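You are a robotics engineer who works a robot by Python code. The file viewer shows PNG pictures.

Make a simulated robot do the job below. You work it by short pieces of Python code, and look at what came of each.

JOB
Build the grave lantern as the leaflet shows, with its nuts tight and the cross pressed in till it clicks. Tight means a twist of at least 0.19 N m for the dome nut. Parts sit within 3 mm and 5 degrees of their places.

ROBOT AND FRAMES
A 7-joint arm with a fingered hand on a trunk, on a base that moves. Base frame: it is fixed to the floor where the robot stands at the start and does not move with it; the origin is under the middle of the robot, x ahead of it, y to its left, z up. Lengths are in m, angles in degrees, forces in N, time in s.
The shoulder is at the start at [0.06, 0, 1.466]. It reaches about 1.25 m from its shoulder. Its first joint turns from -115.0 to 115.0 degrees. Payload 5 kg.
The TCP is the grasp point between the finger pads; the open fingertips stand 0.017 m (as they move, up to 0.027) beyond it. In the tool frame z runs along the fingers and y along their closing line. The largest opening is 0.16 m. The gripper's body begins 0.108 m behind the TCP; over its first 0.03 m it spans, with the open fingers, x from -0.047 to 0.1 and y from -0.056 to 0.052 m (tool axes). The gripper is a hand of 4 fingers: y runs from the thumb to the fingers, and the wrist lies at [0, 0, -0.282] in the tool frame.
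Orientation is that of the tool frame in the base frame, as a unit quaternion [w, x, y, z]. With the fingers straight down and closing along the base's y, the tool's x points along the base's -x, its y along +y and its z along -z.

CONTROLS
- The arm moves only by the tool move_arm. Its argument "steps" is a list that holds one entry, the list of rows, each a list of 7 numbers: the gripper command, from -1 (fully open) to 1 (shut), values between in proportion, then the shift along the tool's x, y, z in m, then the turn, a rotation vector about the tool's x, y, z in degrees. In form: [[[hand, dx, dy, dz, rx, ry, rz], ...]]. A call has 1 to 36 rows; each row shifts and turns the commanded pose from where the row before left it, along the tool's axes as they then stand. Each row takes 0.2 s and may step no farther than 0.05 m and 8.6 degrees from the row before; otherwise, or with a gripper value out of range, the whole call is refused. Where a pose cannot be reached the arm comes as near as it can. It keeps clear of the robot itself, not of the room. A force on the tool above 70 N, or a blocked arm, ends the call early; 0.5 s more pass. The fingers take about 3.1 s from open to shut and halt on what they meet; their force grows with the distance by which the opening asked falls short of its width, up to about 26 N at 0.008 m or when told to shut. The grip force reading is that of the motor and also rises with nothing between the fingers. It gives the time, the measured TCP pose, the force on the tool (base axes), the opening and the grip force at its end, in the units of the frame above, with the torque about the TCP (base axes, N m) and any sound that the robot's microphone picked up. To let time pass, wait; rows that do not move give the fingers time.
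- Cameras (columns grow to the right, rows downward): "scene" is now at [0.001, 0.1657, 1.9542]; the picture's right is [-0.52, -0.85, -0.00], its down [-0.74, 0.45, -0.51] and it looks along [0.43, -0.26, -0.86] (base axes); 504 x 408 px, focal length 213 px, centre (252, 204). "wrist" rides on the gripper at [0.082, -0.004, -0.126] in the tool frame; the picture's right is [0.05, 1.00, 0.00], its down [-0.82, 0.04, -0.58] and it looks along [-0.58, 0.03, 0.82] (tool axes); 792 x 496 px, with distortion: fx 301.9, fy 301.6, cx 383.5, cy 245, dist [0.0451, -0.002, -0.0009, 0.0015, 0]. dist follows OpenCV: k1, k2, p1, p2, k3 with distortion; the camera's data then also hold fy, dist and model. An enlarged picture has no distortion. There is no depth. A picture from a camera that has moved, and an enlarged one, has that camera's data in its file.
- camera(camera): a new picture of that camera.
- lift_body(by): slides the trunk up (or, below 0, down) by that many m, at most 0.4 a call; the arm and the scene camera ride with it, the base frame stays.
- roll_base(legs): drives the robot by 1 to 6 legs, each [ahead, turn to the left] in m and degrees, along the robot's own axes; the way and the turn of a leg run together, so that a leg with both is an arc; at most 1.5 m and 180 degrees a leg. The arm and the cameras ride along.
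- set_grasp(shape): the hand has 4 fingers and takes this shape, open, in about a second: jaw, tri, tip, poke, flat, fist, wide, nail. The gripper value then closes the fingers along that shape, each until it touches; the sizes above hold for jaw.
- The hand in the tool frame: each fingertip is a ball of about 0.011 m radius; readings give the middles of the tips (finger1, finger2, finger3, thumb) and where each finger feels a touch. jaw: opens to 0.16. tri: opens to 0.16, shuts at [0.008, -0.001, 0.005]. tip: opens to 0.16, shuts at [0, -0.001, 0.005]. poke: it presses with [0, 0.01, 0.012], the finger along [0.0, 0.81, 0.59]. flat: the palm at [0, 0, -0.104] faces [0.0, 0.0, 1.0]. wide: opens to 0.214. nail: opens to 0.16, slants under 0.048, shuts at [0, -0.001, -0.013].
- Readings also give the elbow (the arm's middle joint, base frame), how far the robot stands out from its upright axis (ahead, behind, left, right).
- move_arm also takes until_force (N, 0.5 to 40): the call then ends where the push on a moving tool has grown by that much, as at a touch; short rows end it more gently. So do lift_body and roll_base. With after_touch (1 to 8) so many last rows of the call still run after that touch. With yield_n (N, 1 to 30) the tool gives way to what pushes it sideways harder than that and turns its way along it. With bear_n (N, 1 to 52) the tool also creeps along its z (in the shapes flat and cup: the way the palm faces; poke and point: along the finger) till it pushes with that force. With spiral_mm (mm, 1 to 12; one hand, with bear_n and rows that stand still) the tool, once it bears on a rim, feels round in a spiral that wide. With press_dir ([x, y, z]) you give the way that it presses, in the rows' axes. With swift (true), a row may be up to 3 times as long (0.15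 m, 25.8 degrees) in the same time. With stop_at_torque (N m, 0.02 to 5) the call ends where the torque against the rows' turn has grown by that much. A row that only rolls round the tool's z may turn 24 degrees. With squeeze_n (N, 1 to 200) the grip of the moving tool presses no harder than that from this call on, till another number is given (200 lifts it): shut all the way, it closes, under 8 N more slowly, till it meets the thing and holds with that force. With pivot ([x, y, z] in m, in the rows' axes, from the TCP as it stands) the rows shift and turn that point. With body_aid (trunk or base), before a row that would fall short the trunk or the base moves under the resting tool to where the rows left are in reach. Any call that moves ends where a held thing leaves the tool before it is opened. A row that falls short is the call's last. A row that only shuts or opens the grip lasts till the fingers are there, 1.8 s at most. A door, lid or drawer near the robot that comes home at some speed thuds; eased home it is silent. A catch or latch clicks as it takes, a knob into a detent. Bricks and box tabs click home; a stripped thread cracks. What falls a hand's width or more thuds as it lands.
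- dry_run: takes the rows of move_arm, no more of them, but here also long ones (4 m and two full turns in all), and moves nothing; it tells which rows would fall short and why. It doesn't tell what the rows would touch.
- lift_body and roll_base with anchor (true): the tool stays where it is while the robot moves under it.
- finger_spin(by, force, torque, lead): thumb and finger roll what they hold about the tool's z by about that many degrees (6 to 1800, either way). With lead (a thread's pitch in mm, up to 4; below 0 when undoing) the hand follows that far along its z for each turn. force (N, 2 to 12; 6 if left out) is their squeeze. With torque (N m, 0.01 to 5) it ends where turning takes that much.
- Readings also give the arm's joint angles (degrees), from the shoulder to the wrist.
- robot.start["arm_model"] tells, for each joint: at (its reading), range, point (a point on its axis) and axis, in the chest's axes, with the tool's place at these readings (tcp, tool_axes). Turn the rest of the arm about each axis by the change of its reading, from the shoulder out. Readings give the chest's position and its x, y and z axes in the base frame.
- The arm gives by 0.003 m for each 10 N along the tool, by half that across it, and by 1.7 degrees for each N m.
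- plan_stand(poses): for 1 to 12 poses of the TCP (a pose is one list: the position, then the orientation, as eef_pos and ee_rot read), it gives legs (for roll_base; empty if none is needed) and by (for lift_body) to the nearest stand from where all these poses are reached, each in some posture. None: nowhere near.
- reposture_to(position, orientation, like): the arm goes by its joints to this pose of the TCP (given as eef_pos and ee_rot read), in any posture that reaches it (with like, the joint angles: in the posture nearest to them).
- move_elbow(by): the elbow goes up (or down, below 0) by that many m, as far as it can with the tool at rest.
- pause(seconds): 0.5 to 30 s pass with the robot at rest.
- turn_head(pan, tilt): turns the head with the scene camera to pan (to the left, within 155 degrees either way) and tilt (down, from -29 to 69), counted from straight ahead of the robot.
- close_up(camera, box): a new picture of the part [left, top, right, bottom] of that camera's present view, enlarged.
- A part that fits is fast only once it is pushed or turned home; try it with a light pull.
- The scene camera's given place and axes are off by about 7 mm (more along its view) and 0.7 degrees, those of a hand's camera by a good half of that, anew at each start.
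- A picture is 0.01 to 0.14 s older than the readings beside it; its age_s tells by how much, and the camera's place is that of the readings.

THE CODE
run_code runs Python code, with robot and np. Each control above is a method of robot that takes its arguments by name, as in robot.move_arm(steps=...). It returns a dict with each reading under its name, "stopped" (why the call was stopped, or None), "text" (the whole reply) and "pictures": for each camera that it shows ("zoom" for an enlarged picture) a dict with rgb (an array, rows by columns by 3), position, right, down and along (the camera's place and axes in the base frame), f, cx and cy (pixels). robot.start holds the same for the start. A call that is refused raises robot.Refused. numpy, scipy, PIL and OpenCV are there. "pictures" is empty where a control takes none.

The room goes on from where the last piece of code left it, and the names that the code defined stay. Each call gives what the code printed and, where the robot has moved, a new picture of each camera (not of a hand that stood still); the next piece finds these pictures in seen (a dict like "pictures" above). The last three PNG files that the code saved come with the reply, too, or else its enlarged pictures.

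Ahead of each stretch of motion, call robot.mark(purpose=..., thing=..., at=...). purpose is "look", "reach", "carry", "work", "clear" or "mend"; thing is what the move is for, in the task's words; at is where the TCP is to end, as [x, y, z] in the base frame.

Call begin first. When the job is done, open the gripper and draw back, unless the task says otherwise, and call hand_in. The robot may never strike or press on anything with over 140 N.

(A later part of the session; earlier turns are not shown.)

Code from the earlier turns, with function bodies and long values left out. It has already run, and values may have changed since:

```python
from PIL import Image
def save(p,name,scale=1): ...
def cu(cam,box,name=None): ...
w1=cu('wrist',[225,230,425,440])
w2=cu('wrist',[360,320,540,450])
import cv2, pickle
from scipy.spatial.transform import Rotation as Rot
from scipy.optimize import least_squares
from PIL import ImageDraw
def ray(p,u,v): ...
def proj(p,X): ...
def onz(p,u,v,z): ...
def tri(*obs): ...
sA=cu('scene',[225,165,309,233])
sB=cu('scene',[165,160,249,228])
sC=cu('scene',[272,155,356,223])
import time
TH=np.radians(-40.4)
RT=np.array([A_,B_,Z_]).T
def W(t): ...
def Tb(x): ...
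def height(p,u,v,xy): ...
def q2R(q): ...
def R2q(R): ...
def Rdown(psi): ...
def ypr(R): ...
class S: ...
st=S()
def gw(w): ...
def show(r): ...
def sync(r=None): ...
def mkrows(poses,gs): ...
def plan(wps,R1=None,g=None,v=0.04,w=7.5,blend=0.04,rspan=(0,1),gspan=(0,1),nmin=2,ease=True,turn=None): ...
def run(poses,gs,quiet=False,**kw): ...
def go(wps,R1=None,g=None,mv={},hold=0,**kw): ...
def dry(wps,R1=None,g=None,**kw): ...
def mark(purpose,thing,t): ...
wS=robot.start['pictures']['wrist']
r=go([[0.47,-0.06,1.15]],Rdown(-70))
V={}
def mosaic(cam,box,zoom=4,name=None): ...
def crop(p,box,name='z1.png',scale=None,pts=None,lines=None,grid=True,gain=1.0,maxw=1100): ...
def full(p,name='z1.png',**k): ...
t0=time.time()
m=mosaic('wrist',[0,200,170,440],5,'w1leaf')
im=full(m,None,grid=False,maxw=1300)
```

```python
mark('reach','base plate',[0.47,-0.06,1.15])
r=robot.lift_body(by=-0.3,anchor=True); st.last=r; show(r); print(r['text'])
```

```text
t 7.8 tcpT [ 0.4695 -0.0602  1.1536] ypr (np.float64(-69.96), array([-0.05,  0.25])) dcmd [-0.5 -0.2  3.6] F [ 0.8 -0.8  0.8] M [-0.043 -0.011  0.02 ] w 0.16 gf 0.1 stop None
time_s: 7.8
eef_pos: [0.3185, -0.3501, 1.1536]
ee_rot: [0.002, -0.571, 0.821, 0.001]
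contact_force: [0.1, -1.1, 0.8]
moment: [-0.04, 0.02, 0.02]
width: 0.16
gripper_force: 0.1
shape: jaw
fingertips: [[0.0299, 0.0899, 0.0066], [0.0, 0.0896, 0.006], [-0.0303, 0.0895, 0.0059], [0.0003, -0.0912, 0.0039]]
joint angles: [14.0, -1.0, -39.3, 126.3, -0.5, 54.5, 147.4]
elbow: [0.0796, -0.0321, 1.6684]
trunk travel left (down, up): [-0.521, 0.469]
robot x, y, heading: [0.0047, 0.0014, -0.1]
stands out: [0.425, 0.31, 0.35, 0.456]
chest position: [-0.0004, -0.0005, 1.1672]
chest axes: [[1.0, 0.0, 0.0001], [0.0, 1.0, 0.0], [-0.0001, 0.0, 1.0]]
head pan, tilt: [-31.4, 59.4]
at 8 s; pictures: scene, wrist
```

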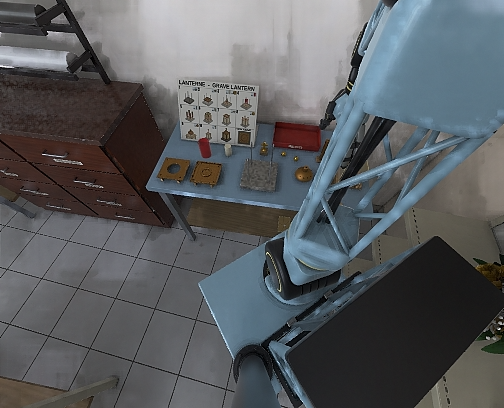

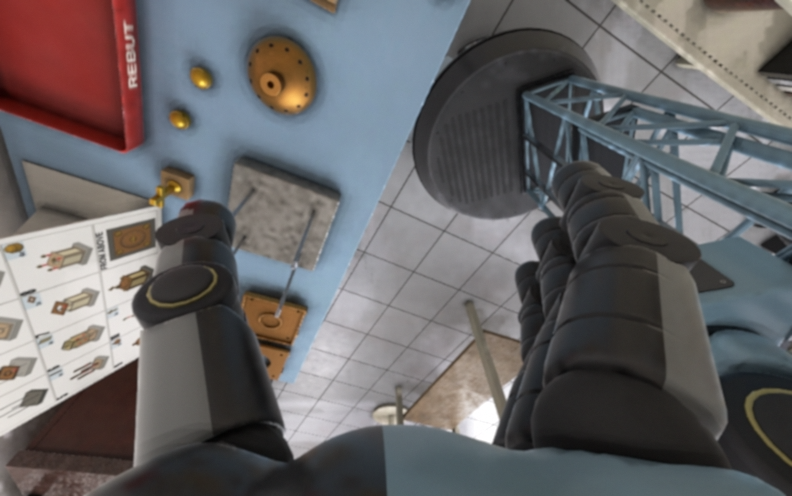

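```python
m=mosaic('scene',[145,75,325,215],6,'s2'); full(m,'z1.png')
sync(); 
mark('reach','base plate',[0.56,0.195,1.06])
dry([[0.56,0.195,1.06]],Rdown(0))
r=go([[0.56,0.195,1.06]],Rdown(0))
print(r['joint angles'],r['elbow'],r['chest position'])
```

```text
z1.png origin (0, 0) scale 1.0185
12 every row is in reach
fingertips at the last pose, as now bent (base frame): [[0.518, -0.304, 1.052], [0.495, -0.285, 1.052], [0.472, -0.265, 1.051], [0.613, -0.146, 1.053]]
t 10.6 tcpT [0.5618 0.1939 1.0581] ypr (np.float64(-0.31), array([ 0.08, -0.22])) dcmd [ 1.8 -1.1 -1.9] F [ 0.4 -0.   0. ] M [-0.008 -0.006 -0.02 ] w 0.16 gf 0.0 stop None
   extra {"joints allow a turn about the tool's z of": [120.0, -340.0]}
[5.8, 17.3, -20.4, 118.6, 8.0, 45.4, 99.6] [0.2452, -0.0376, 1.6345] [-0.0004, -0.0005, 1.1673]
at 11 s; pictures: scene, wrist, z1.png
```

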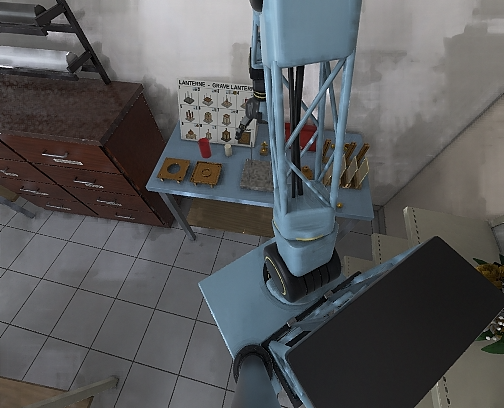

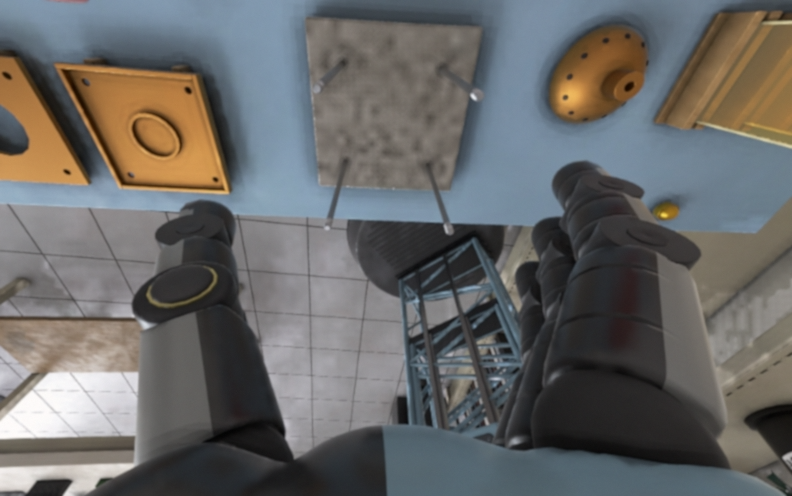

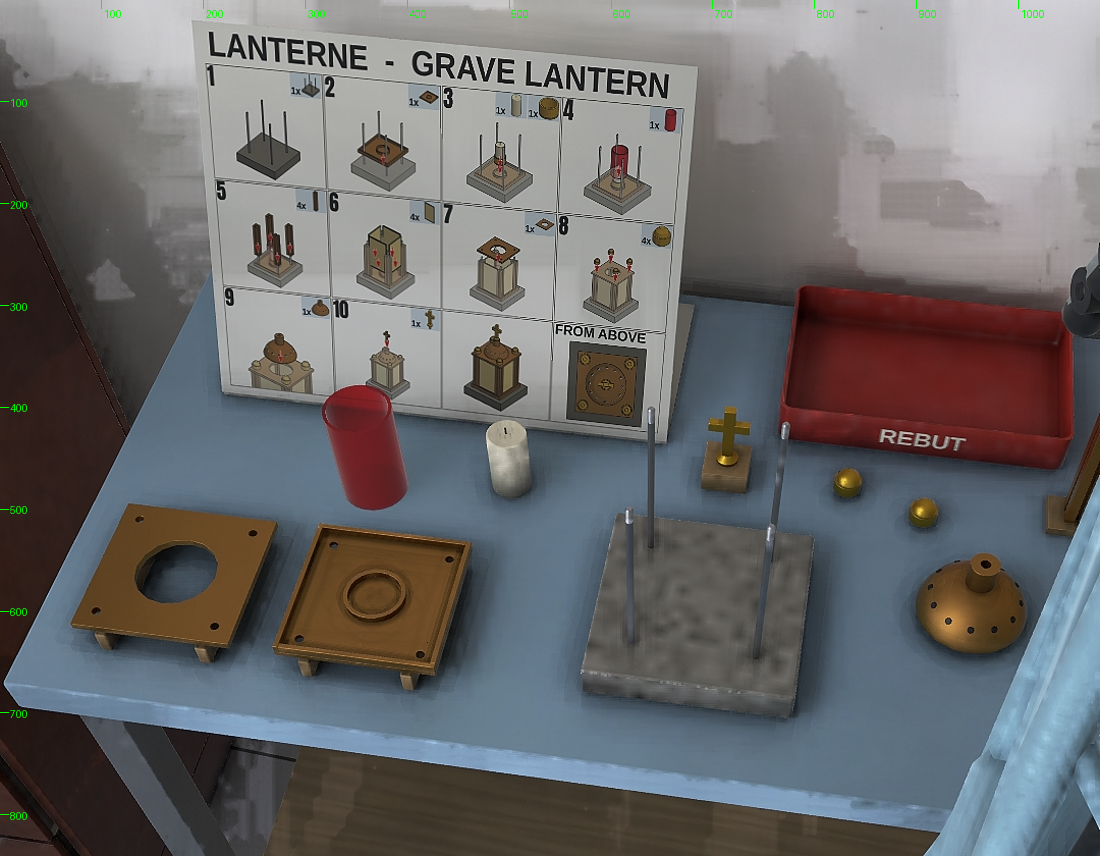

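```python
m=mosaic('wrist',[0,0,792,250],4,'w2'); full(m,'z1.png',maxw=1600)
m=mosaic('scene',[215,60,299,200],6,'s3'); full(m,'z2.png')
m=mosaic('scene',[300,130,384,220],6,'s3r'); full(m,'z3.png')
```

```text
z1.png origin (0, 0) scale 0.5277
z2.png origin (0, 0) scale 1.0702
z3.png origin (0, 0) scale 1.6667
at 11 s; pictures: z1.png, z2.png, z3.png
```

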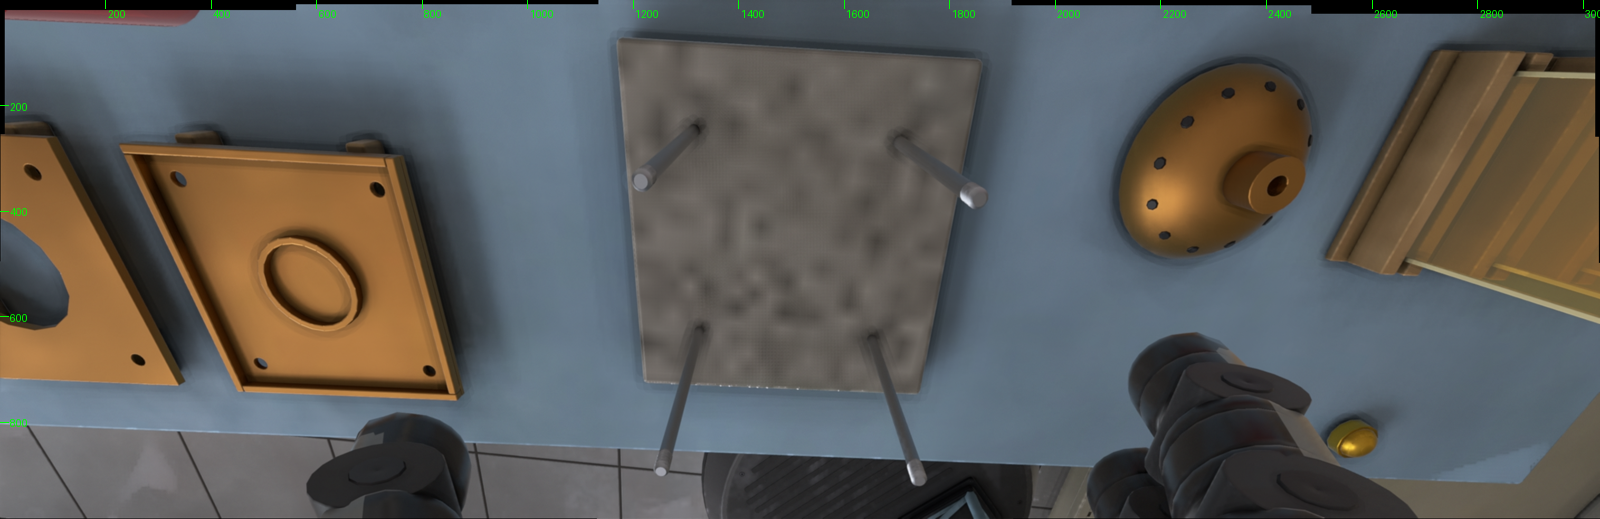

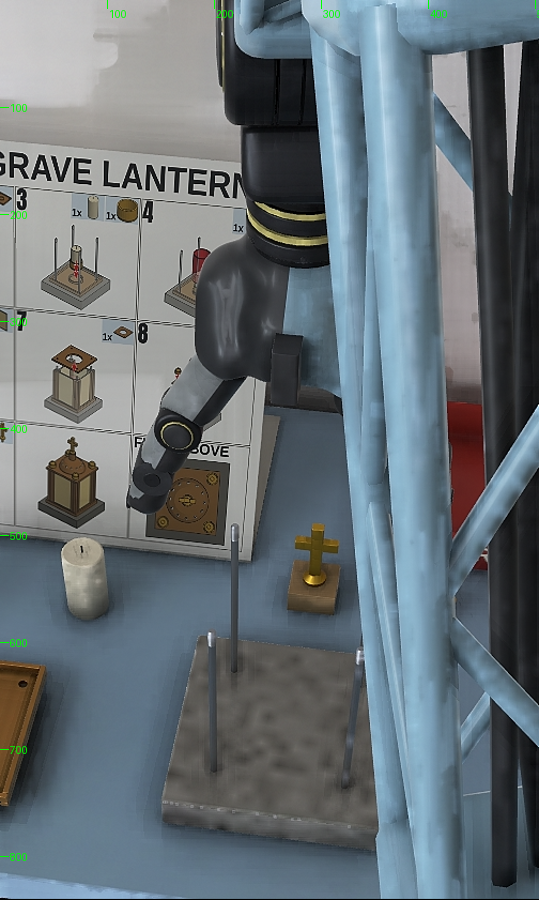

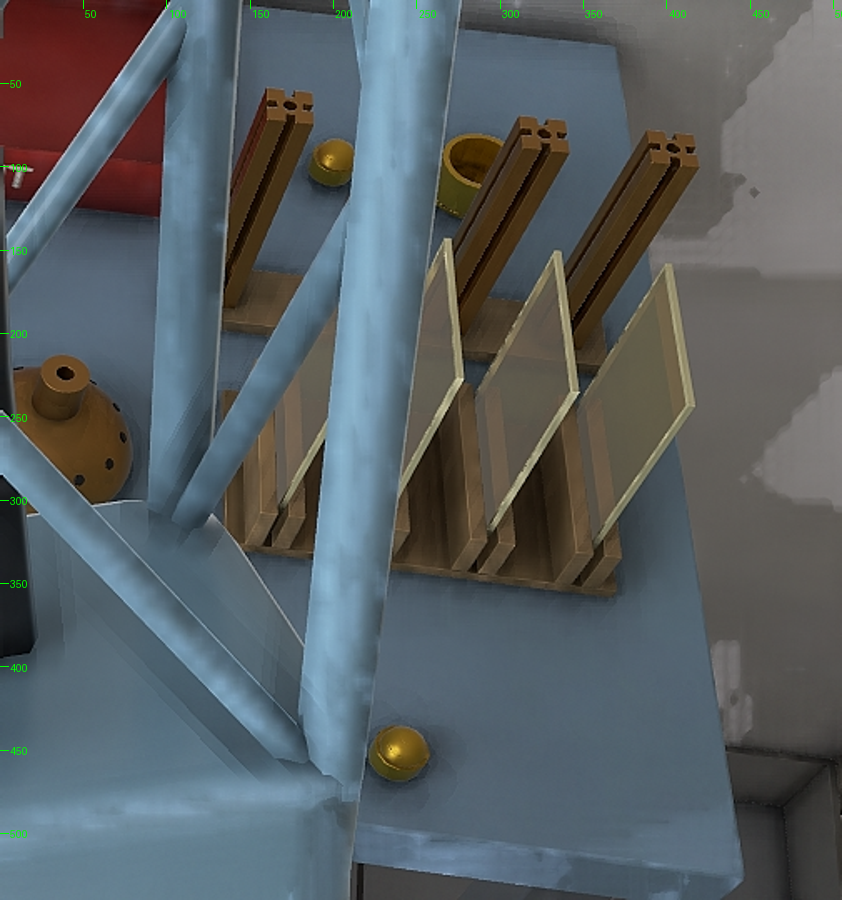

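```python
mark('reach','base plate',[0.526,0.46,0.92])
r=go([[0.535,0.42,1.04],[0.526,0.46,0.92]],Rdown(0),g=gw(0.148),blend=0.06)
print(r['joint angles'],r['elbow'],r['fingertips'])
m=mosaic('wrist',[0,0,792,496],3,'w3'); full(m,'z1.png',maxw=1400)
m=mosaic('scene',[150,85,234,200],6,'s4'); full(m,'z2.png')
```

```text
t 13.3 tcpT [0.5277 0.4584 0.9155] ypr (np.float64(-0.2), array([ 0.01, -0.36])) dcmd [ 1.7 -1.6 -4.5] F [-0.4  0.6  0.2] M [0.022 0.005 0.01 ] w 0.1468 gf 0.1 stop None
   extra {"joints allow a turn about the tool's z of": [90.0, -350.0]}
[-10.5, 37.0, -12.7, 107.3, 12.2, 37.3, 121.1] [0.3914, 0.0513, 1.5387] [[0.0293, 0.083, 0.0062], [-0.0001, 0.0833, 0.0069], [-0.0305, 0.0831, 0.0073], [-0.0006, -0.0818, 0.0052]]
z1.png origin (0, 0) scale 0.6119
z2.png origin (0, 0) scale 1.3025
at 13 s; pictures: scene, wrist, z1.png, z2.png
```

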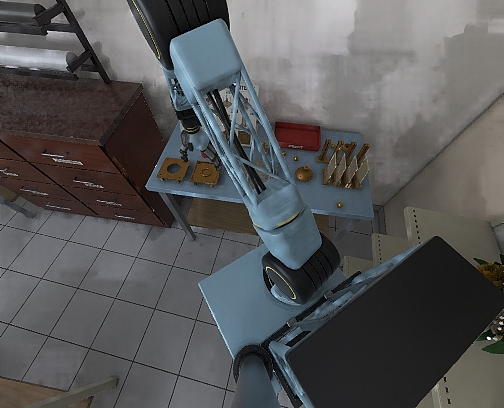

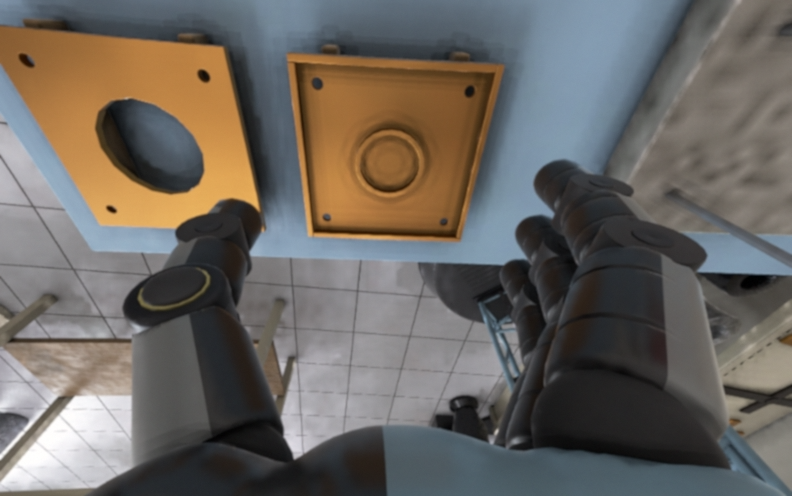

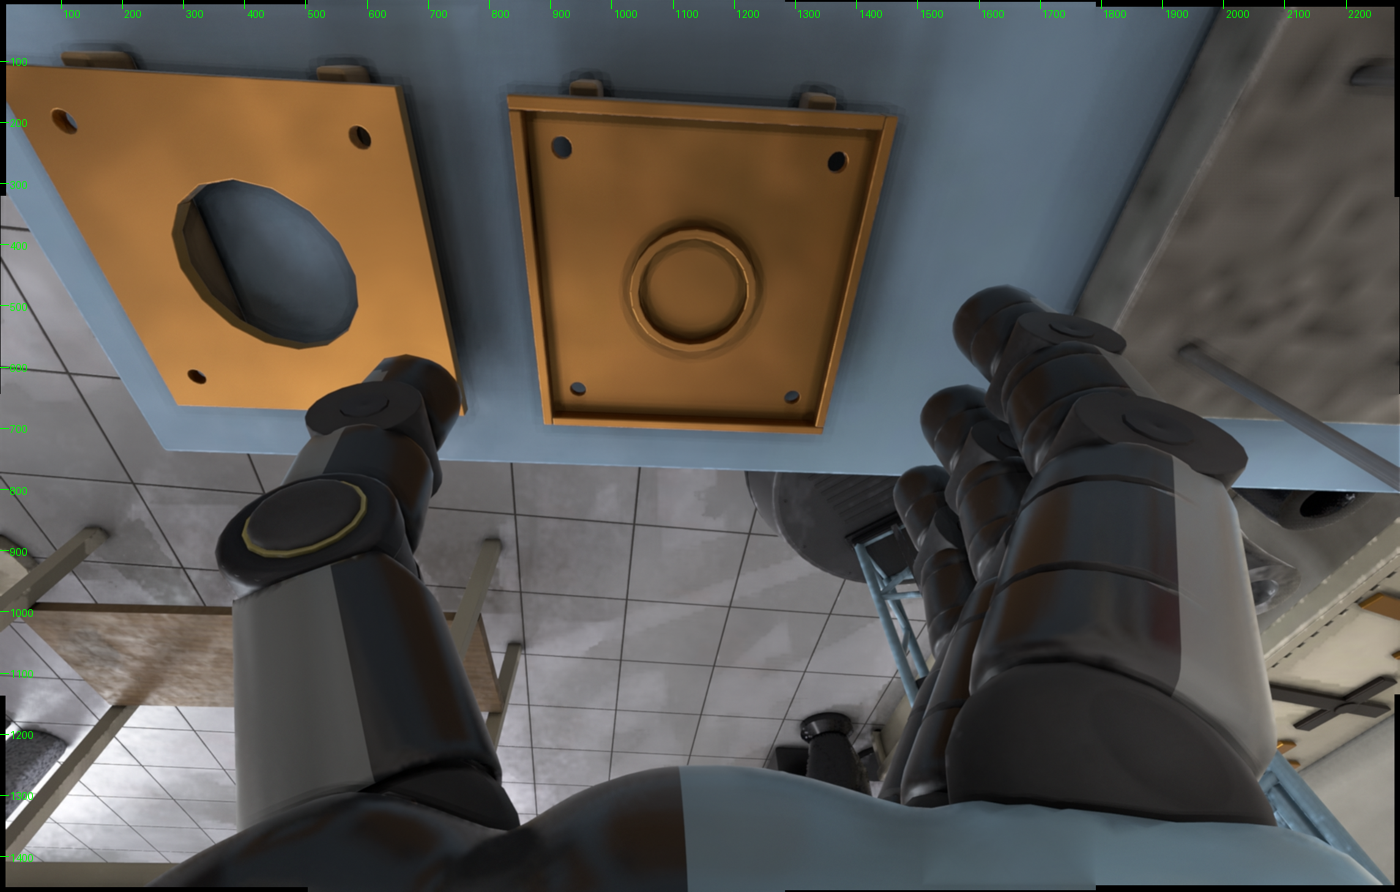

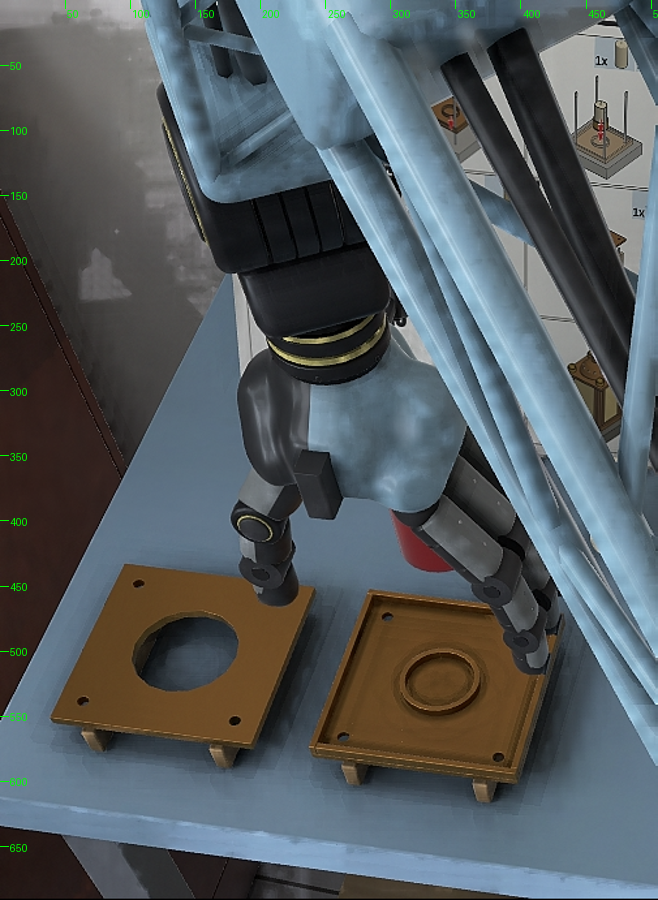

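```python
def camR(p):
    M=np.array([p['right'],p['down'],p['along']]).T; u,_,vt=np.linalg.svd(M); return u@vt
wS['read']={k:v for k,v in robot.start.items() if k!='pictures'}; wS['cmd']=(np.array(robot.start['eef_pos']),q2R(robot.start['ee_rot']))
for n,p in [('wS',wS)]+[(k,V[k]) for k in ('w1','w2','w3')]:
    e=np.array(p['read']['eef_pos']); R=q2R(p['read']['ee_rot'])
    print(n,'vs read',R.T@(p['position']-e),Rot.from_matrix(R.T@camR(p)).as_euler('xyz',degrees=True))
    e,R=p['cmd']; print(n,'vs cmd ',R.T@(p['position']-e),Rot.from_matrix(R.T@camR(p)).as_euler('xyz',degrees=True))
for k in ('s2','s3','s4'): print(V[k]['position'],V[k]['along'],V[k]['right'])
am=robot.start['arm_model']
def fk(r):
    q=np.array(r['joint angles'])-np.array(am['at']); Rr=np.eye(3); t=np.zeros(3)
    for i in range(7):
        ax=np.array(am['axis'][i]); ax=ax/np.linalg.norm(ax); pt=np.array(am['point'][i])
        Ri=Rot.from_rotvec(ax*np.radians(q[i])).as_matrix()
        t=t+Rr@(pt-Ri@pt); Rr=Rr@Ri
    return Rr@np.array(am['tcp'])+t+np.array(r['chest position']), Rr@np.array(am['tool_axes']).T
for k in ('w1','w2','w3'):
    p_,R_=fk(V[k]['read']); print(k,Tb(p_),ypr(R_),Tb(V[k]['read']['eef_pos']),ypr(q2R(V[k]['read']['ee_rot'])))
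```

```text
wS vs read [ 0.0815 -0.0049 -0.1278] [-35.3086  -0.0829  87.0656]
wS vs cmd  [ 0.0815 -0.0049 -0.1278] [-35.3086  -0.0829  87.0656]
w1 vs read [ 0.0821 -0.0051 -0.1272] [-35.1811  -0.0125  87.0509]
w1 vs cmd  [ 0.0825 -0.005  -0.128 ] [-35.5027   0.0283  87.0141]
w2 vs read [ 0.082  -0.005  -0.1252] [-35.3007   0.043   86.8576]
w2 vs cmd  [ 0.0836 -0.004  -0.1234] [-35.2329   0.2619  87.1677]
w3 vs read [ 0.0832 -0.0024 -0.1266] [-35.2757  -0.0059  86.9548]
w3 vs cmd  [ 0.0849 -0.0013 -0.1221] [-35.2832   0.3564  87.1573]
[0.0009 0.166  1.6562] [ 0.4347 -0.2648 -0.8608] [-0.5203 -0.854   0.    ]
[0.0009 0.1659 1.6562] [ 0.4347 -0.2648 -0.8608] [-0.5203 -0.854  -0.0001]
[0.0012 0.1661 1.6544] [ 0.4346 -0.2649 -0.8608] [-0.5203 -0.854   0.0001]
w1 [ 0.471  -0.0603  1.1525] (np.float64(-69.94), array([-0.15,  0.15])) [ 0.4696 -0.0598  1.1513] (np.float64(-69.96), array([-0.16,  0.28]))
w2 [0.5613 0.1942 1.0574] (np.float64(-0.19), array([ 0.08, -0.26])) [0.5618 0.1939 1.0581] (np.float64(-0.31), array([ 0.08, -0.22]))
w3 [0.5268 0.4561 0.916 ] (np.float64(-0.2), array([-0.05, -0.38])) [0.5277 0.4584 0.9155] (np.float64(-0.2), array([ 0.01, -0.36]))
at 13 s; pictures: none, as the robot has not moved
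```

```python
for n,p in [('wS',wS)]+[(k,V[k]) for k in ('w1','w2','w3')]:
    e,R=fk(p['read']); print(n,'vs fk',R.T@(p['position']-e),Rot.from_matrix(R.T@camR(p)).as_euler('xyz',degrees=True))
for i in range(3):
    rr=robot.camera(camera='wrist'); print(rr['pictures']['wrist']['position'],rr['pictures']['wrist']['along'],rr.get('eef_pos'))
print(V['w3']['position'],seen['wrist']['position'])
p=V['w2']
crop(p,[1150,170,1400,400],'z1.png',scale=3); crop(p,[1680,220,1930,430],'z2.png',scale=3); crop(p,[1200,820,1800,950],'z3.png',scale=2.5)
```

```text
wS vs fk [ 0.0812 -0.0053 -0.1267] [-35.23    -0.1523  86.9959]
w1 vs fk [ 0.0815 -0.004  -0.1258] [-35.3059  -0.056   87.0736]
w2 vs fk [ 0.0825 -0.0045 -0.126 ] [-35.2981   0.0008  86.9821]
w3 vs fk [ 0.0839 -0.0047 -0.1262] [-35.2101  -0.0205  86.957 ]
[ 0.7642 -0.0446  1.0421] [-0.461   0.3481 -0.8163] None
[ 0.7642 -0.0446  1.0421] [-0.461   0.3481 -0.8163] None
[ 0.7642 -0.0446  1.0421] [-0.461   0.3481 -0.8163] None
[ 0.7642 -0.0446  1.0421] [ 0.7642 -0.0446  1.0421]
z1.png origin (1150, 170) scale 3
z2.png origin (1680, 220) scale 3
z3.png origin (1200, 820) scale 2.5
at 13 s; pictures: z1.png, z2.png, z3.png
```

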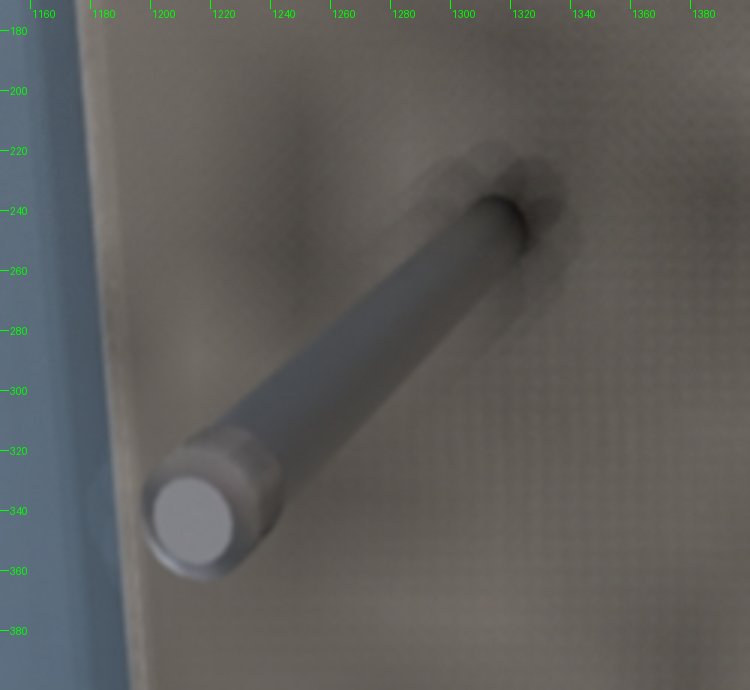

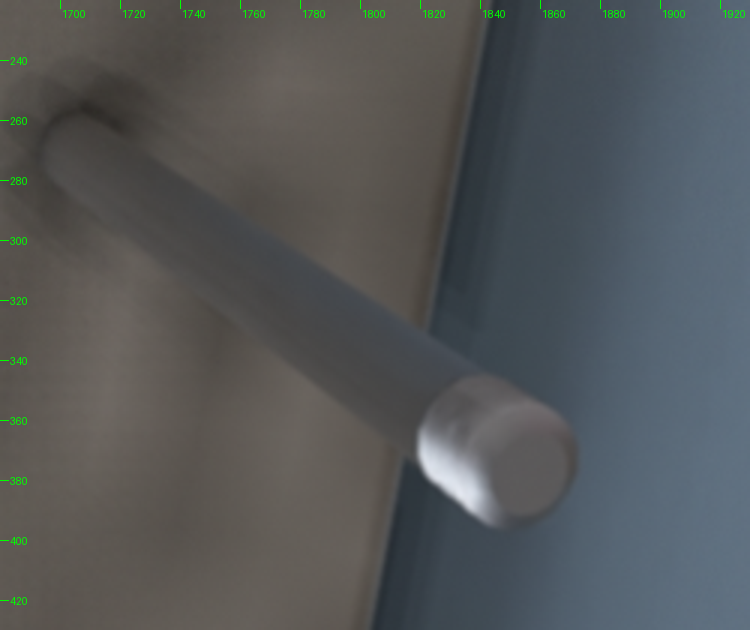

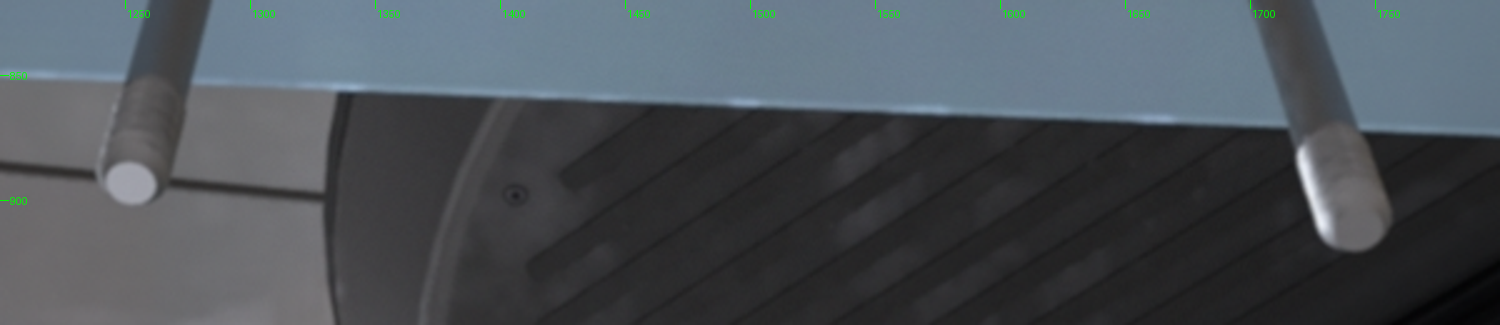

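```python
from scipy.ndimage import map_coordinates, gaussian_filter
from scipy.optimize import minimize
V['w0a']=dict(w1,cam='wrist',read=wS['read']); V['w0b']=dict(w2,cam='wrist',read=wS['read'])
V['sA']=dict(sA,cam='scene'); V['sB']=dict(sB,cam='scene'); V['sC']=dict(sC,cam='scene')
POSE={'w0a':'w0','w0b':'w0','sA':'s0','sB':'s0','sC':'s0','s3r':'s3','w1leaf':'w1'}
def given(p): return Tb(p['position']), RT.T@camR(p)
def cam(n):
    p=V[n]; return p.get('est') or given(p)
def pj(n,X,c=None):
    p=V[n]; o,R=c or cam(n); q=(np.atleast_2d(X)-o)@R
    return np.stack([p['f']*q[:,0]/q[:,2]+p['cx'],p['f']*q[:,1]/q[:,2]+p['cy']],1)
def rayT(n,u,v,c=None):
    p=V[n]; o,R=c or cam(n); d=R@np.array([(u-p['cx'])/p['f'],(v-p['cy'])/p['f'],1]); return o,d/np.linalg.norm(d)
def oz(n,u,v,z):
    o,d=rayT(n,u,v); return o+d*(z-o[2])/d[2]
def triT(*obs):
    A=np.zeros((3,3)); b=np.zeros(3); R=[]
    for n,u,v in obs:
        o,d=rayT(n,u,v); M=np.eye(3)-np.outer(d,d); A+=M; b+=M@o; R.append((o,d))
    X=np.linalg.solve(A,b)
    return X,[round(1000*float(np.linalg.norm(np.cross(X-o,d))),2) for o,d in R]
def smooth(n,s=0.8):
    p=V[n]
    if p.get('_s') is None: p['_s']=cv2.GaussianBlur(np.asarray(p['rgb'],np.float32),(0,0),s)
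    return p['_s']
def samp(n,uv):
    im=smooth(n); uv=np.asarray(uv); sh=uv.shape[:-1]; uv=uv.reshape(-1,2)-0.5
    return np.stack([map_coordinates(im[...,c],[uv[:,1],uv[:,0]],order=1,mode='nearest') for c in range(3)],-1).reshape(sh+(3,))
def circ(X,r,n=48,a0=0,a1=360):
    t=np.radians(np.linspace(a0,a1,n)); return np.array(X)+r*np.stack([np.cos(t),np.sin(t),0*t],1)
def fitcirc(n,uv,z,r,search=4,rtol=0.12,arc=(0,360)):
    X0=oz(n,uv[0],uv[1],z); c0=pj(n,X0)[0]; E=pj(n,circ(X0,r,49,*arc))[:-1]-c0
    Tn=pj(n,circ(X0,r,49,arc[0]+1,arc[1]+1))[:-1]-c0-E; N=np.stack([Tn[:,1],-Tn[:,0]],1); N/=np.linalg.norm(N,axis=1)[:,None]
    def sc(x):
        P=c0+x[:2]+E*(1+np.clip(x[2],-rtol,rtol)); g=np.linalg.norm(samp(n,P+N)-samp(n,P-N),axis=1); return -np.mean(np.sqrt(g+2))
    best=min(((sc(np.array([dx,dy,s])),dx,dy,s) for dx in np.arange(-search,search+.1,1) for dy in np.arange(-search,search+.1,1) for s in (-rtol*.6,0,rtol*.6)))
    x0=np.array(best[1:]); res=minimize(sc,x0,method='Nelder-Mead',options=dict(initial_simplex=x0+np.array([[0,0,0],[.5,0,0],[0,.5,0],[0,0,.02]]),xatol=.01,fatol=1e-4))
    x=res.x; s=1+np.clip(x[2],-rtol,rtol); return c0+x[:2], r*s, c0+x[:2]+E*s
def sheet(items,name='z1.png',half=22,px=170,cols=7):
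    rows=int(np.ceil(len(items)/cols)); im=Image.new('RGB',(min(cols,len(items))*px,rows*px))
    for i,it in enumerate(items):
        n,lab,uv=it[:3]; L=it[3] if len(it)>3 else None
        h=half if L is None else max(10,1.7*np.abs(np.array(L)-uv).max())
        s=px/(2*h); M=np.array([[s,0,-(uv[0]-h)*s+.5*s-.5],[0,s,-(uv[1]-h)*s+.5*s-.5]])
        t=Image.fromarray(cv2.warpAffine(np.asarray(V[n]['rgb']).astype(np.uint8),M,(px,px),flags=cv2.INTER_CUBIC)); d=ImageDraw.Draw(t)
        if L is not None:
            for u,v in L[::2]: x,y=(u-uv[0]+h)*s,(v-uv[1]+h)*s; d.ellipse([x-.8,y-.8,x+.8,y+.8],fill=(0,255,255))
        c=px/2; d.line([(c-4,c),(c+4,c)],fill=(255,0,255)); d.line([(c,c-4),(c,c+4)],fill=(255,0,255)); d.text((3,2),f'{n} {lab} x{s:.1f}',fill=(0,255,0))
        im.paste(t,((i%cols)*px,(i//cols)*px))
    im.save(name)
OBS={}
raw={
 'w3':(0.6119,{'bFL':(561,147),'bFR':(838,162),'bNL':(578,389),'bNR':(792,397),'tFL':(65,121),'tFR':(360,137),'tNL':(197,376)}),
 'w2':(0.5277,{'bFL':(178,178),'bFR':(377,189),'bNL':(261,363),'bNR':(429,371),'tFR':(32,172),'tNR':(138,360),'dome':(1277,185)}),
 'w1':(0.5722,{'bNR':(382,701),'bNL':(353,761),'tNR':(338,799),'dome':(315.5,187)}),
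 's2':(1.0185,{'bFL':(334,545),'bFR':(449,560),'bNL':(299.5,639),'bNR':(420,654),'tFL':(140,519),'tFR':(253.5,534),'tNL':(96,610),'tNR':(215,626),'dome':(986,565)}),
 's4':(1.3025,{'bFL':(387,616),'bNL':(343,737),'bNR':(498,757),'tFL':(138,583),'tNL':(83,701),'tNR':(235,720)}),
 'sB':(2,{'bFL':(531,428),'bFR':(715,453),'bNR':(672,617),'bNL':(481,590),'tFL':(220,383),'tFR':(402,408),'tNR':(347,569),'tNL':(158,543)}),
 'sA':(2,{'dome':(843,416)}),'w0b':(1.3,{'dome':(77,215)})}
items=[]
for n,(s,d) in raw.items():
    for k,uv in d.items():
        c,r_,L=fitcirc(n,np.array(uv)/s,0.857 if k=='dome' else 0.817,0.0036,search=3); OBS[n,k]=c; items.append((n,f'{k} {2000*r_:.1f}',c,L))
for k,uv in {'rFL':(1214.3,343.5),'rFR':(1855,376),'rNL':(1252,893),'rNR':(1742,910)}.items():
    c,r_,L=fitcirc('w2',uv,0.975,0.002,search=1); OBS['w2',k]=c; items.append(('w2',f'{k} {2000*r_:.1f}',c,L))
sheet(items,px=140,cols=10)
sheet([('w1','rNR',np.array((365,600))/0.5722),('w1','rNL',np.array((329,709))/0.5722)]+[('s2',k,np.array(uv)/1.0185) for k,uv in {'rFL':(651,409),'rFR':(785,425),'rNL':(629,510),'rNR':(771,527)}.items()],'z2.png',half=16,px=224,cols=6)
```

```text
at 13 s; pictures: z1.png, z2.png
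```

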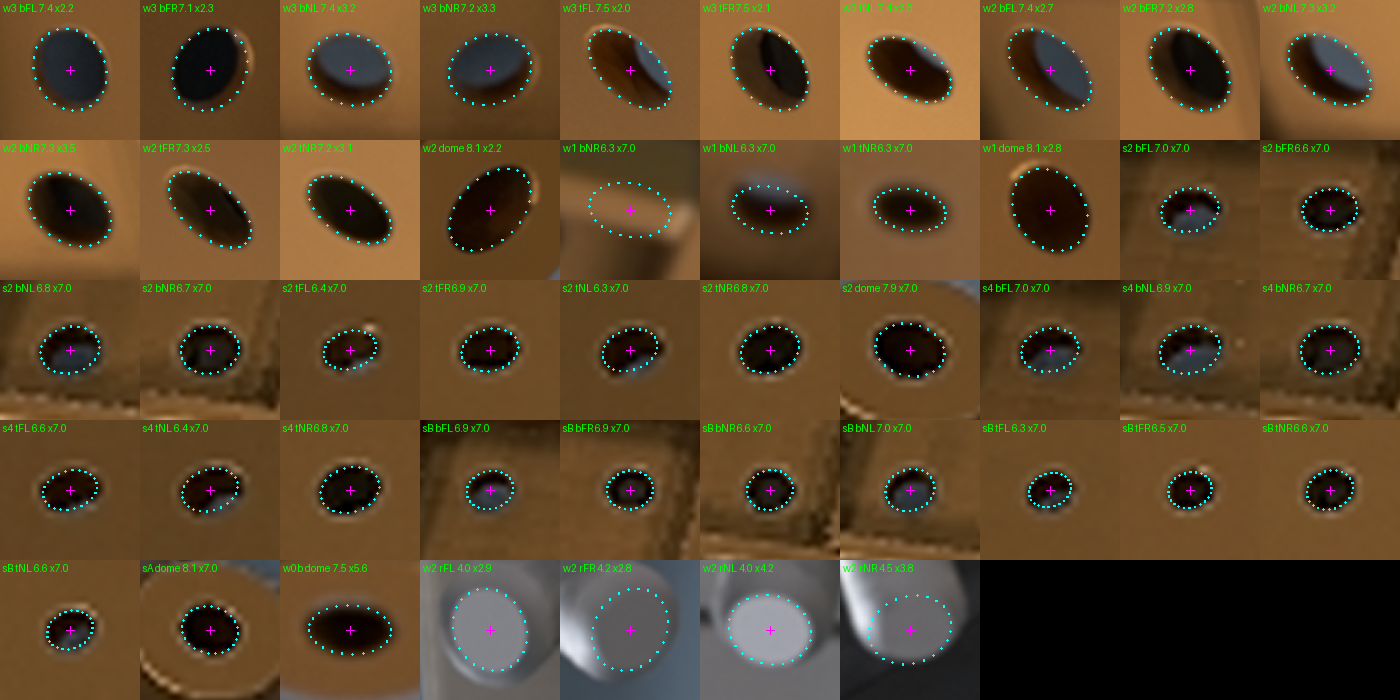

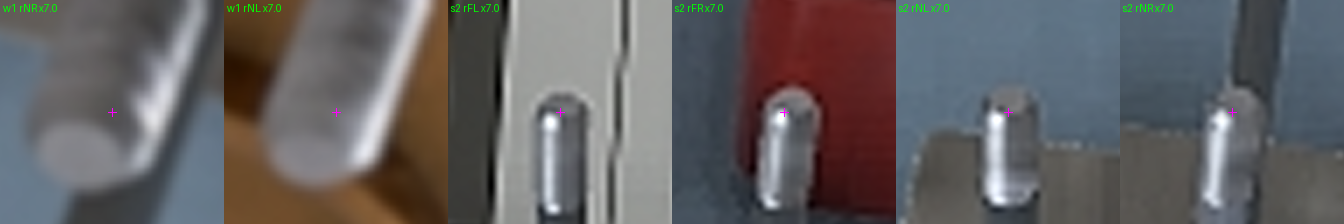

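```python
OBS.pop(('w1','bNR'),None); OBS.pop(('w1','bNL'),None)
OBS['w1','rNR']=np.array((365,600))/0.5722+(-4,6.1); OBS['w1','rNL']=np.array((329,709))/0.5722+(-3.1,6.3)
for k,uv,o in [('rFL',(651,409),(.4,-1.3)),('rFR',(785,425),(1.3,-2)),('rNL',(629,510),(.4,-2)),('rNR',(771,527),(.7,-1.9))]: OBS['s2',k]=np.array(uv)/1.0185+o
OBS['w2','rNR']=np.array((1742,910.5))
HN_t=np.array([0.082,-0.0044,-0.1262]); HN_R=Rot.from_euler('xyz',[-35.28,-0.03,87.0],degrees=True).as_matrix()
def tcp_prior(p):
    o,Rc=given(p); R1=Rc@HN_R.T; r=p['read']; R2=RT.T@q2R(r['ee_rot']); e3,R3=fk(r); R3=RT.T@R3
    R=Rot.from_matrix([R1,R2,R3]).mean([1,1,.6]).as_matrix()
    return (1.0*(o-R@HN_t)+0.7*Tb(r['eef_pos'])+0.7*Tb(e3))/2.4,R
SG={'FL':(1,1),'FR':(1,-1),'NL':(-1,1),'NR':(-1,-1)}
def sq(x,k,h=0.05):
    s=SG[k]; c,sn=np.cos(np.radians(x[3])),np.sin(np.radians(x[3])); return np.array([x[0]+h*(c*s[0]-sn*s[1]),x[1]+h*(sn*s[0]+c*s[1]),x[2]])
PAR={'hw':np.zeros(6),'hs':np.zeros(6),'r':np.array([.561,.195,.976,0]),'b':np.array([.526,.461,.817,0]),'t':np.array([.526,.632,.818,0]),'h':np.array([0.05]),'dome':np.array([.608,-.026,.857])}
def lm(P,k):
    if k[0] in 'rbt' and k[1:] in SG: return sq(P[k[0]],k[1:],P['h'][0])
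    return P[k][:3]
def rv(x): return Rot.from_rotvec(np.radians(x)).as_matrix()
def handeye(P=None):
    P=P or PAR; return HN_t+P['hw'][:3]/1000, rv(P['hw'][3:])@HN_R
def viewpose(P,n):
    p=V[n]; d=P.get('v_'+POSE.get(n,n),np.zeros(6))
    if p['cam']=='wrist':
        if '_tp' not in p: p['_tp']=tcp_prior(p)
        e,R=p['_tp']; e=e+d[:3]/1000; R=rv(d[3:])@R; ht,hR=handeye(P); p['_tcp']=(e,R); return e+R@ht,R@hR
    o,R=given(p); return o+(P['hs'][:3]+d[:3])/1000, rv(P['hs'][3:]+d[3:])@R
SIG={}
def BA(verbose=True,free=None,obs=None):
    obs=obs or OBS
    views=sorted({n for n,k in obs})
    for n in views: PAR.setdefault('v_'+POSE.get(n,n),np.zeros(6))
    keys=free or list(PAR); sz=[len(PAR[k]) for k in keys]
    sc=np.concatenate([np.ones(6) if (k[:2]=='v_' or k in('hw','hs')) else np.array([1e-3,1e-3,1e-3,1])[:len(PAR[k])] for k in keys])
    def un(x):
        P=dict(PAR); P.update(zip(keys,np.split(x*sc,np.cumsum(sz)[:-1]))); return P
    def f(x):
        P=un(x); C={n:viewpose(P,n) for n in views}; res=[]
        for (n,k),uv in obs.items(): res+=list((pj(n,lm(P,k),C[n])[0]-uv)/SIG.get((n,k),0.4))
        res+=list(P['hw']/[3,3,3,.35,.35,.35])+list(P['hs']/[7,7,7,.7,.7,.7])
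        for k in keys:
            if k[:2]=='v_': res+=list(P[k]/([.5,.5,.5,.05,.05,.05] if k[2]=='w' else [.5,.5,.8,.02,.02,.02]))
        return np.array(res)
    r=least_squares(f,np.concatenate([PAR[k] for k in keys])/sc,loss='soft_l1',f_scale=2)
    PAR.update(un(r.x)); sd=np.split(np.sqrt(np.diag(np.linalg.pinv(r.jac.T@r.jac)))*sc,np.cumsum(sz)[:-1])
    for n in V:
        if 'read' in V[n] or V[n]['cam']=='scene': V[n]['est']=viewpose(PAR,n)
    if verbose:
        for k,s in zip(keys,sd): print(k,PAR[k],'+-',s)
        print('big residuals',[(n,k,np.round(pj(n,lm(PAR,k))[0]-uv,1).tolist()) for (n,k),uv in obs.items() if np.abs(pj(n,lm(PAR,k))[0]-uv).max()>0.8])
BA()
print(V['w3']['_tcp'][0],ypr(RT@V['w3']['_tcp'][1]))
```

```text
hw [ 5.0668 -2.1458 -0.085  -0.1836 -0.1683  0.2456] +- [0.9826 1.0269 2.767  0.0495 0.0455 0.1337]
hs [ 0.67    6.1363 -0.3783 -0.3524 -0.2646 -0.5093] +- [1.6507 1.5325 3.037  0.0564 0.0815 0.137 ]
r [ 0.5666  0.1892  0.9774 -0.2764] +- [0.0008 0.0009 0.0028 0.1345]
b [ 0.5329  0.4538  0.8193 -0.2905] +- [0.001  0.001  0.0029 0.1361]
t [ 0.5337  0.6235  0.8212 -0.2526] +- [0.0013 0.0012 0.0029 0.1387]
h [0.0499] +- [0.0001]
dome [ 0.6094 -0.0323  0.8606] +- [0.0009 0.001  0.0029]
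v_s2 [ 0.0406 -0.0327 -0.0674  0.0014 -0.0038 -0.0048] +- [0.4188 0.4023 0.6174 0.0176 0.0182 0.0181]
v_s4 [ 0.1537  0.0186  0.1212  0.0001 -0.0033 -0.0013] +- [0.4373 0.4081 0.6482 0.0183 0.0185 0.0186]
v_s0 [-0.1925  0.0428 -0.0586 -0.0018  0.007   0.0057] +- [0.4502 0.4266 0.6648 0.0176 0.0185 0.0184]
v_w0 [ 0.005   0.0043  0.01    0.0007 -0.0008  0.    ] +- [0.4771 0.4683 0.4621 0.0479 0.0473 0.0476]
v_w1 [ 0.0029 -0.1329 -0.1917 -0.034   0.0165 -0.0163] +- [0.396  0.4504 0.4215 0.0415 0.0446 0.0351]
v_w2 [0.1322 0.2429 0.3475 0.0038 0.0189 0.0086] +- [0.4475 0.4424 0.3317 0.0394 0.0423 0.0329]
v_w3 [-0.1438 -0.1386 -0.1497  0.0179  0.0108  0.0035] +- [0.4647 0.4465 0.4051 0.0416 0.0443 0.0361]
big residuals []
[0.5278 0.4567 0.9157] (np.float64(-0.18), array([-0.01, -0.36]))
at 13 s; pictures: none, as the robot has not moved
```

```python
def sphere(n,C,r):
    o,_=cam(n); d=C-o; L=np.linalg.norm(d); d/=L; e1=np.cross(d,[0,0.3,1]); e1/=np.linalg.norm(e1); e2=np.cross(d,e1)
    t=np.linspace(0,2*np.pi,60); rr=r*np.sqrt(1-r*r/L/L); return pj(n,C-d*r*r/L+rr*(np.outer(np.cos(t),e1)+np.outer(np.sin(t),e2)))
def tipsT(n):
    e,R=V[n]['_tcp']; return [e+R@np.array(t) for t in V[n]['read']['fingertips']]
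def rect(x,ha,hb,z):
    c,s=np.cos(np.radians(x[3])),np.sin(np.radians(x[3])); return np.array([[x[0]+c*i*ha-s*j*hb,x[1]+s*i*ha+c*j*hb,z] for i,j in [(1,1),(1,-1),(-1,-1),(-1,1),(1,1)]])
s=0.6119
for k,a,b in [('FL',(507,96),(317,524)),('FR',(897,116),(471,542)),('NL',(544,423),(274,648)),('NR',(823,433),(436,669))]:
    print(k,triT(('w3',a[0]/s,a[1]/s),('s2',b[0]/1.0185,b[1]/1.0185)))
b=PAR['b']
crop(V['w3'],[450,400,1900,950],'z1.png',scale=1,lines=[sphere('w3',t,0.011) for t in tipsT('w3')])
V['s4']['_tcp']=V['w3']['_tcp']
crop(V['s4'],[100,340,460,640],'z2.png',scale=3,lines=[sphere('s4',t,0.011) for t in tipsT('w3')]+[pj('s4',rect(b,.065,.065,z)) for z in (0.8153,0.8253)])
crop(V['w2'],[200,220,920,800],'z3.png',scale=1.5,lines=[pj('w2',rect(b,.065,.065,z)) for z in (0.8153,0.8253)]+[pj('w2',circ([b[0],b[1],.8243],r)) for r in (.020,.023)])
```

```text
FL (array([0.5983, 0.5201, 0.825 ]), [0.81, 0.81])
FR (array([0.5986, 0.388 , 0.8254]), [0.07, 0.07])
NL (array([0.4675, 0.5194, 0.8242]), [0.75, 0.75])
NR (array([0.4668, 0.3871, 0.8242]), [0.34, 0.34])
z1.png origin (450, 400) scale 1
z2.png origin (100, 340) scale 3
z3.png origin (200, 220) scale 1.5
at 13 s; pictures: z1.png, z2.png, z3.png
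```

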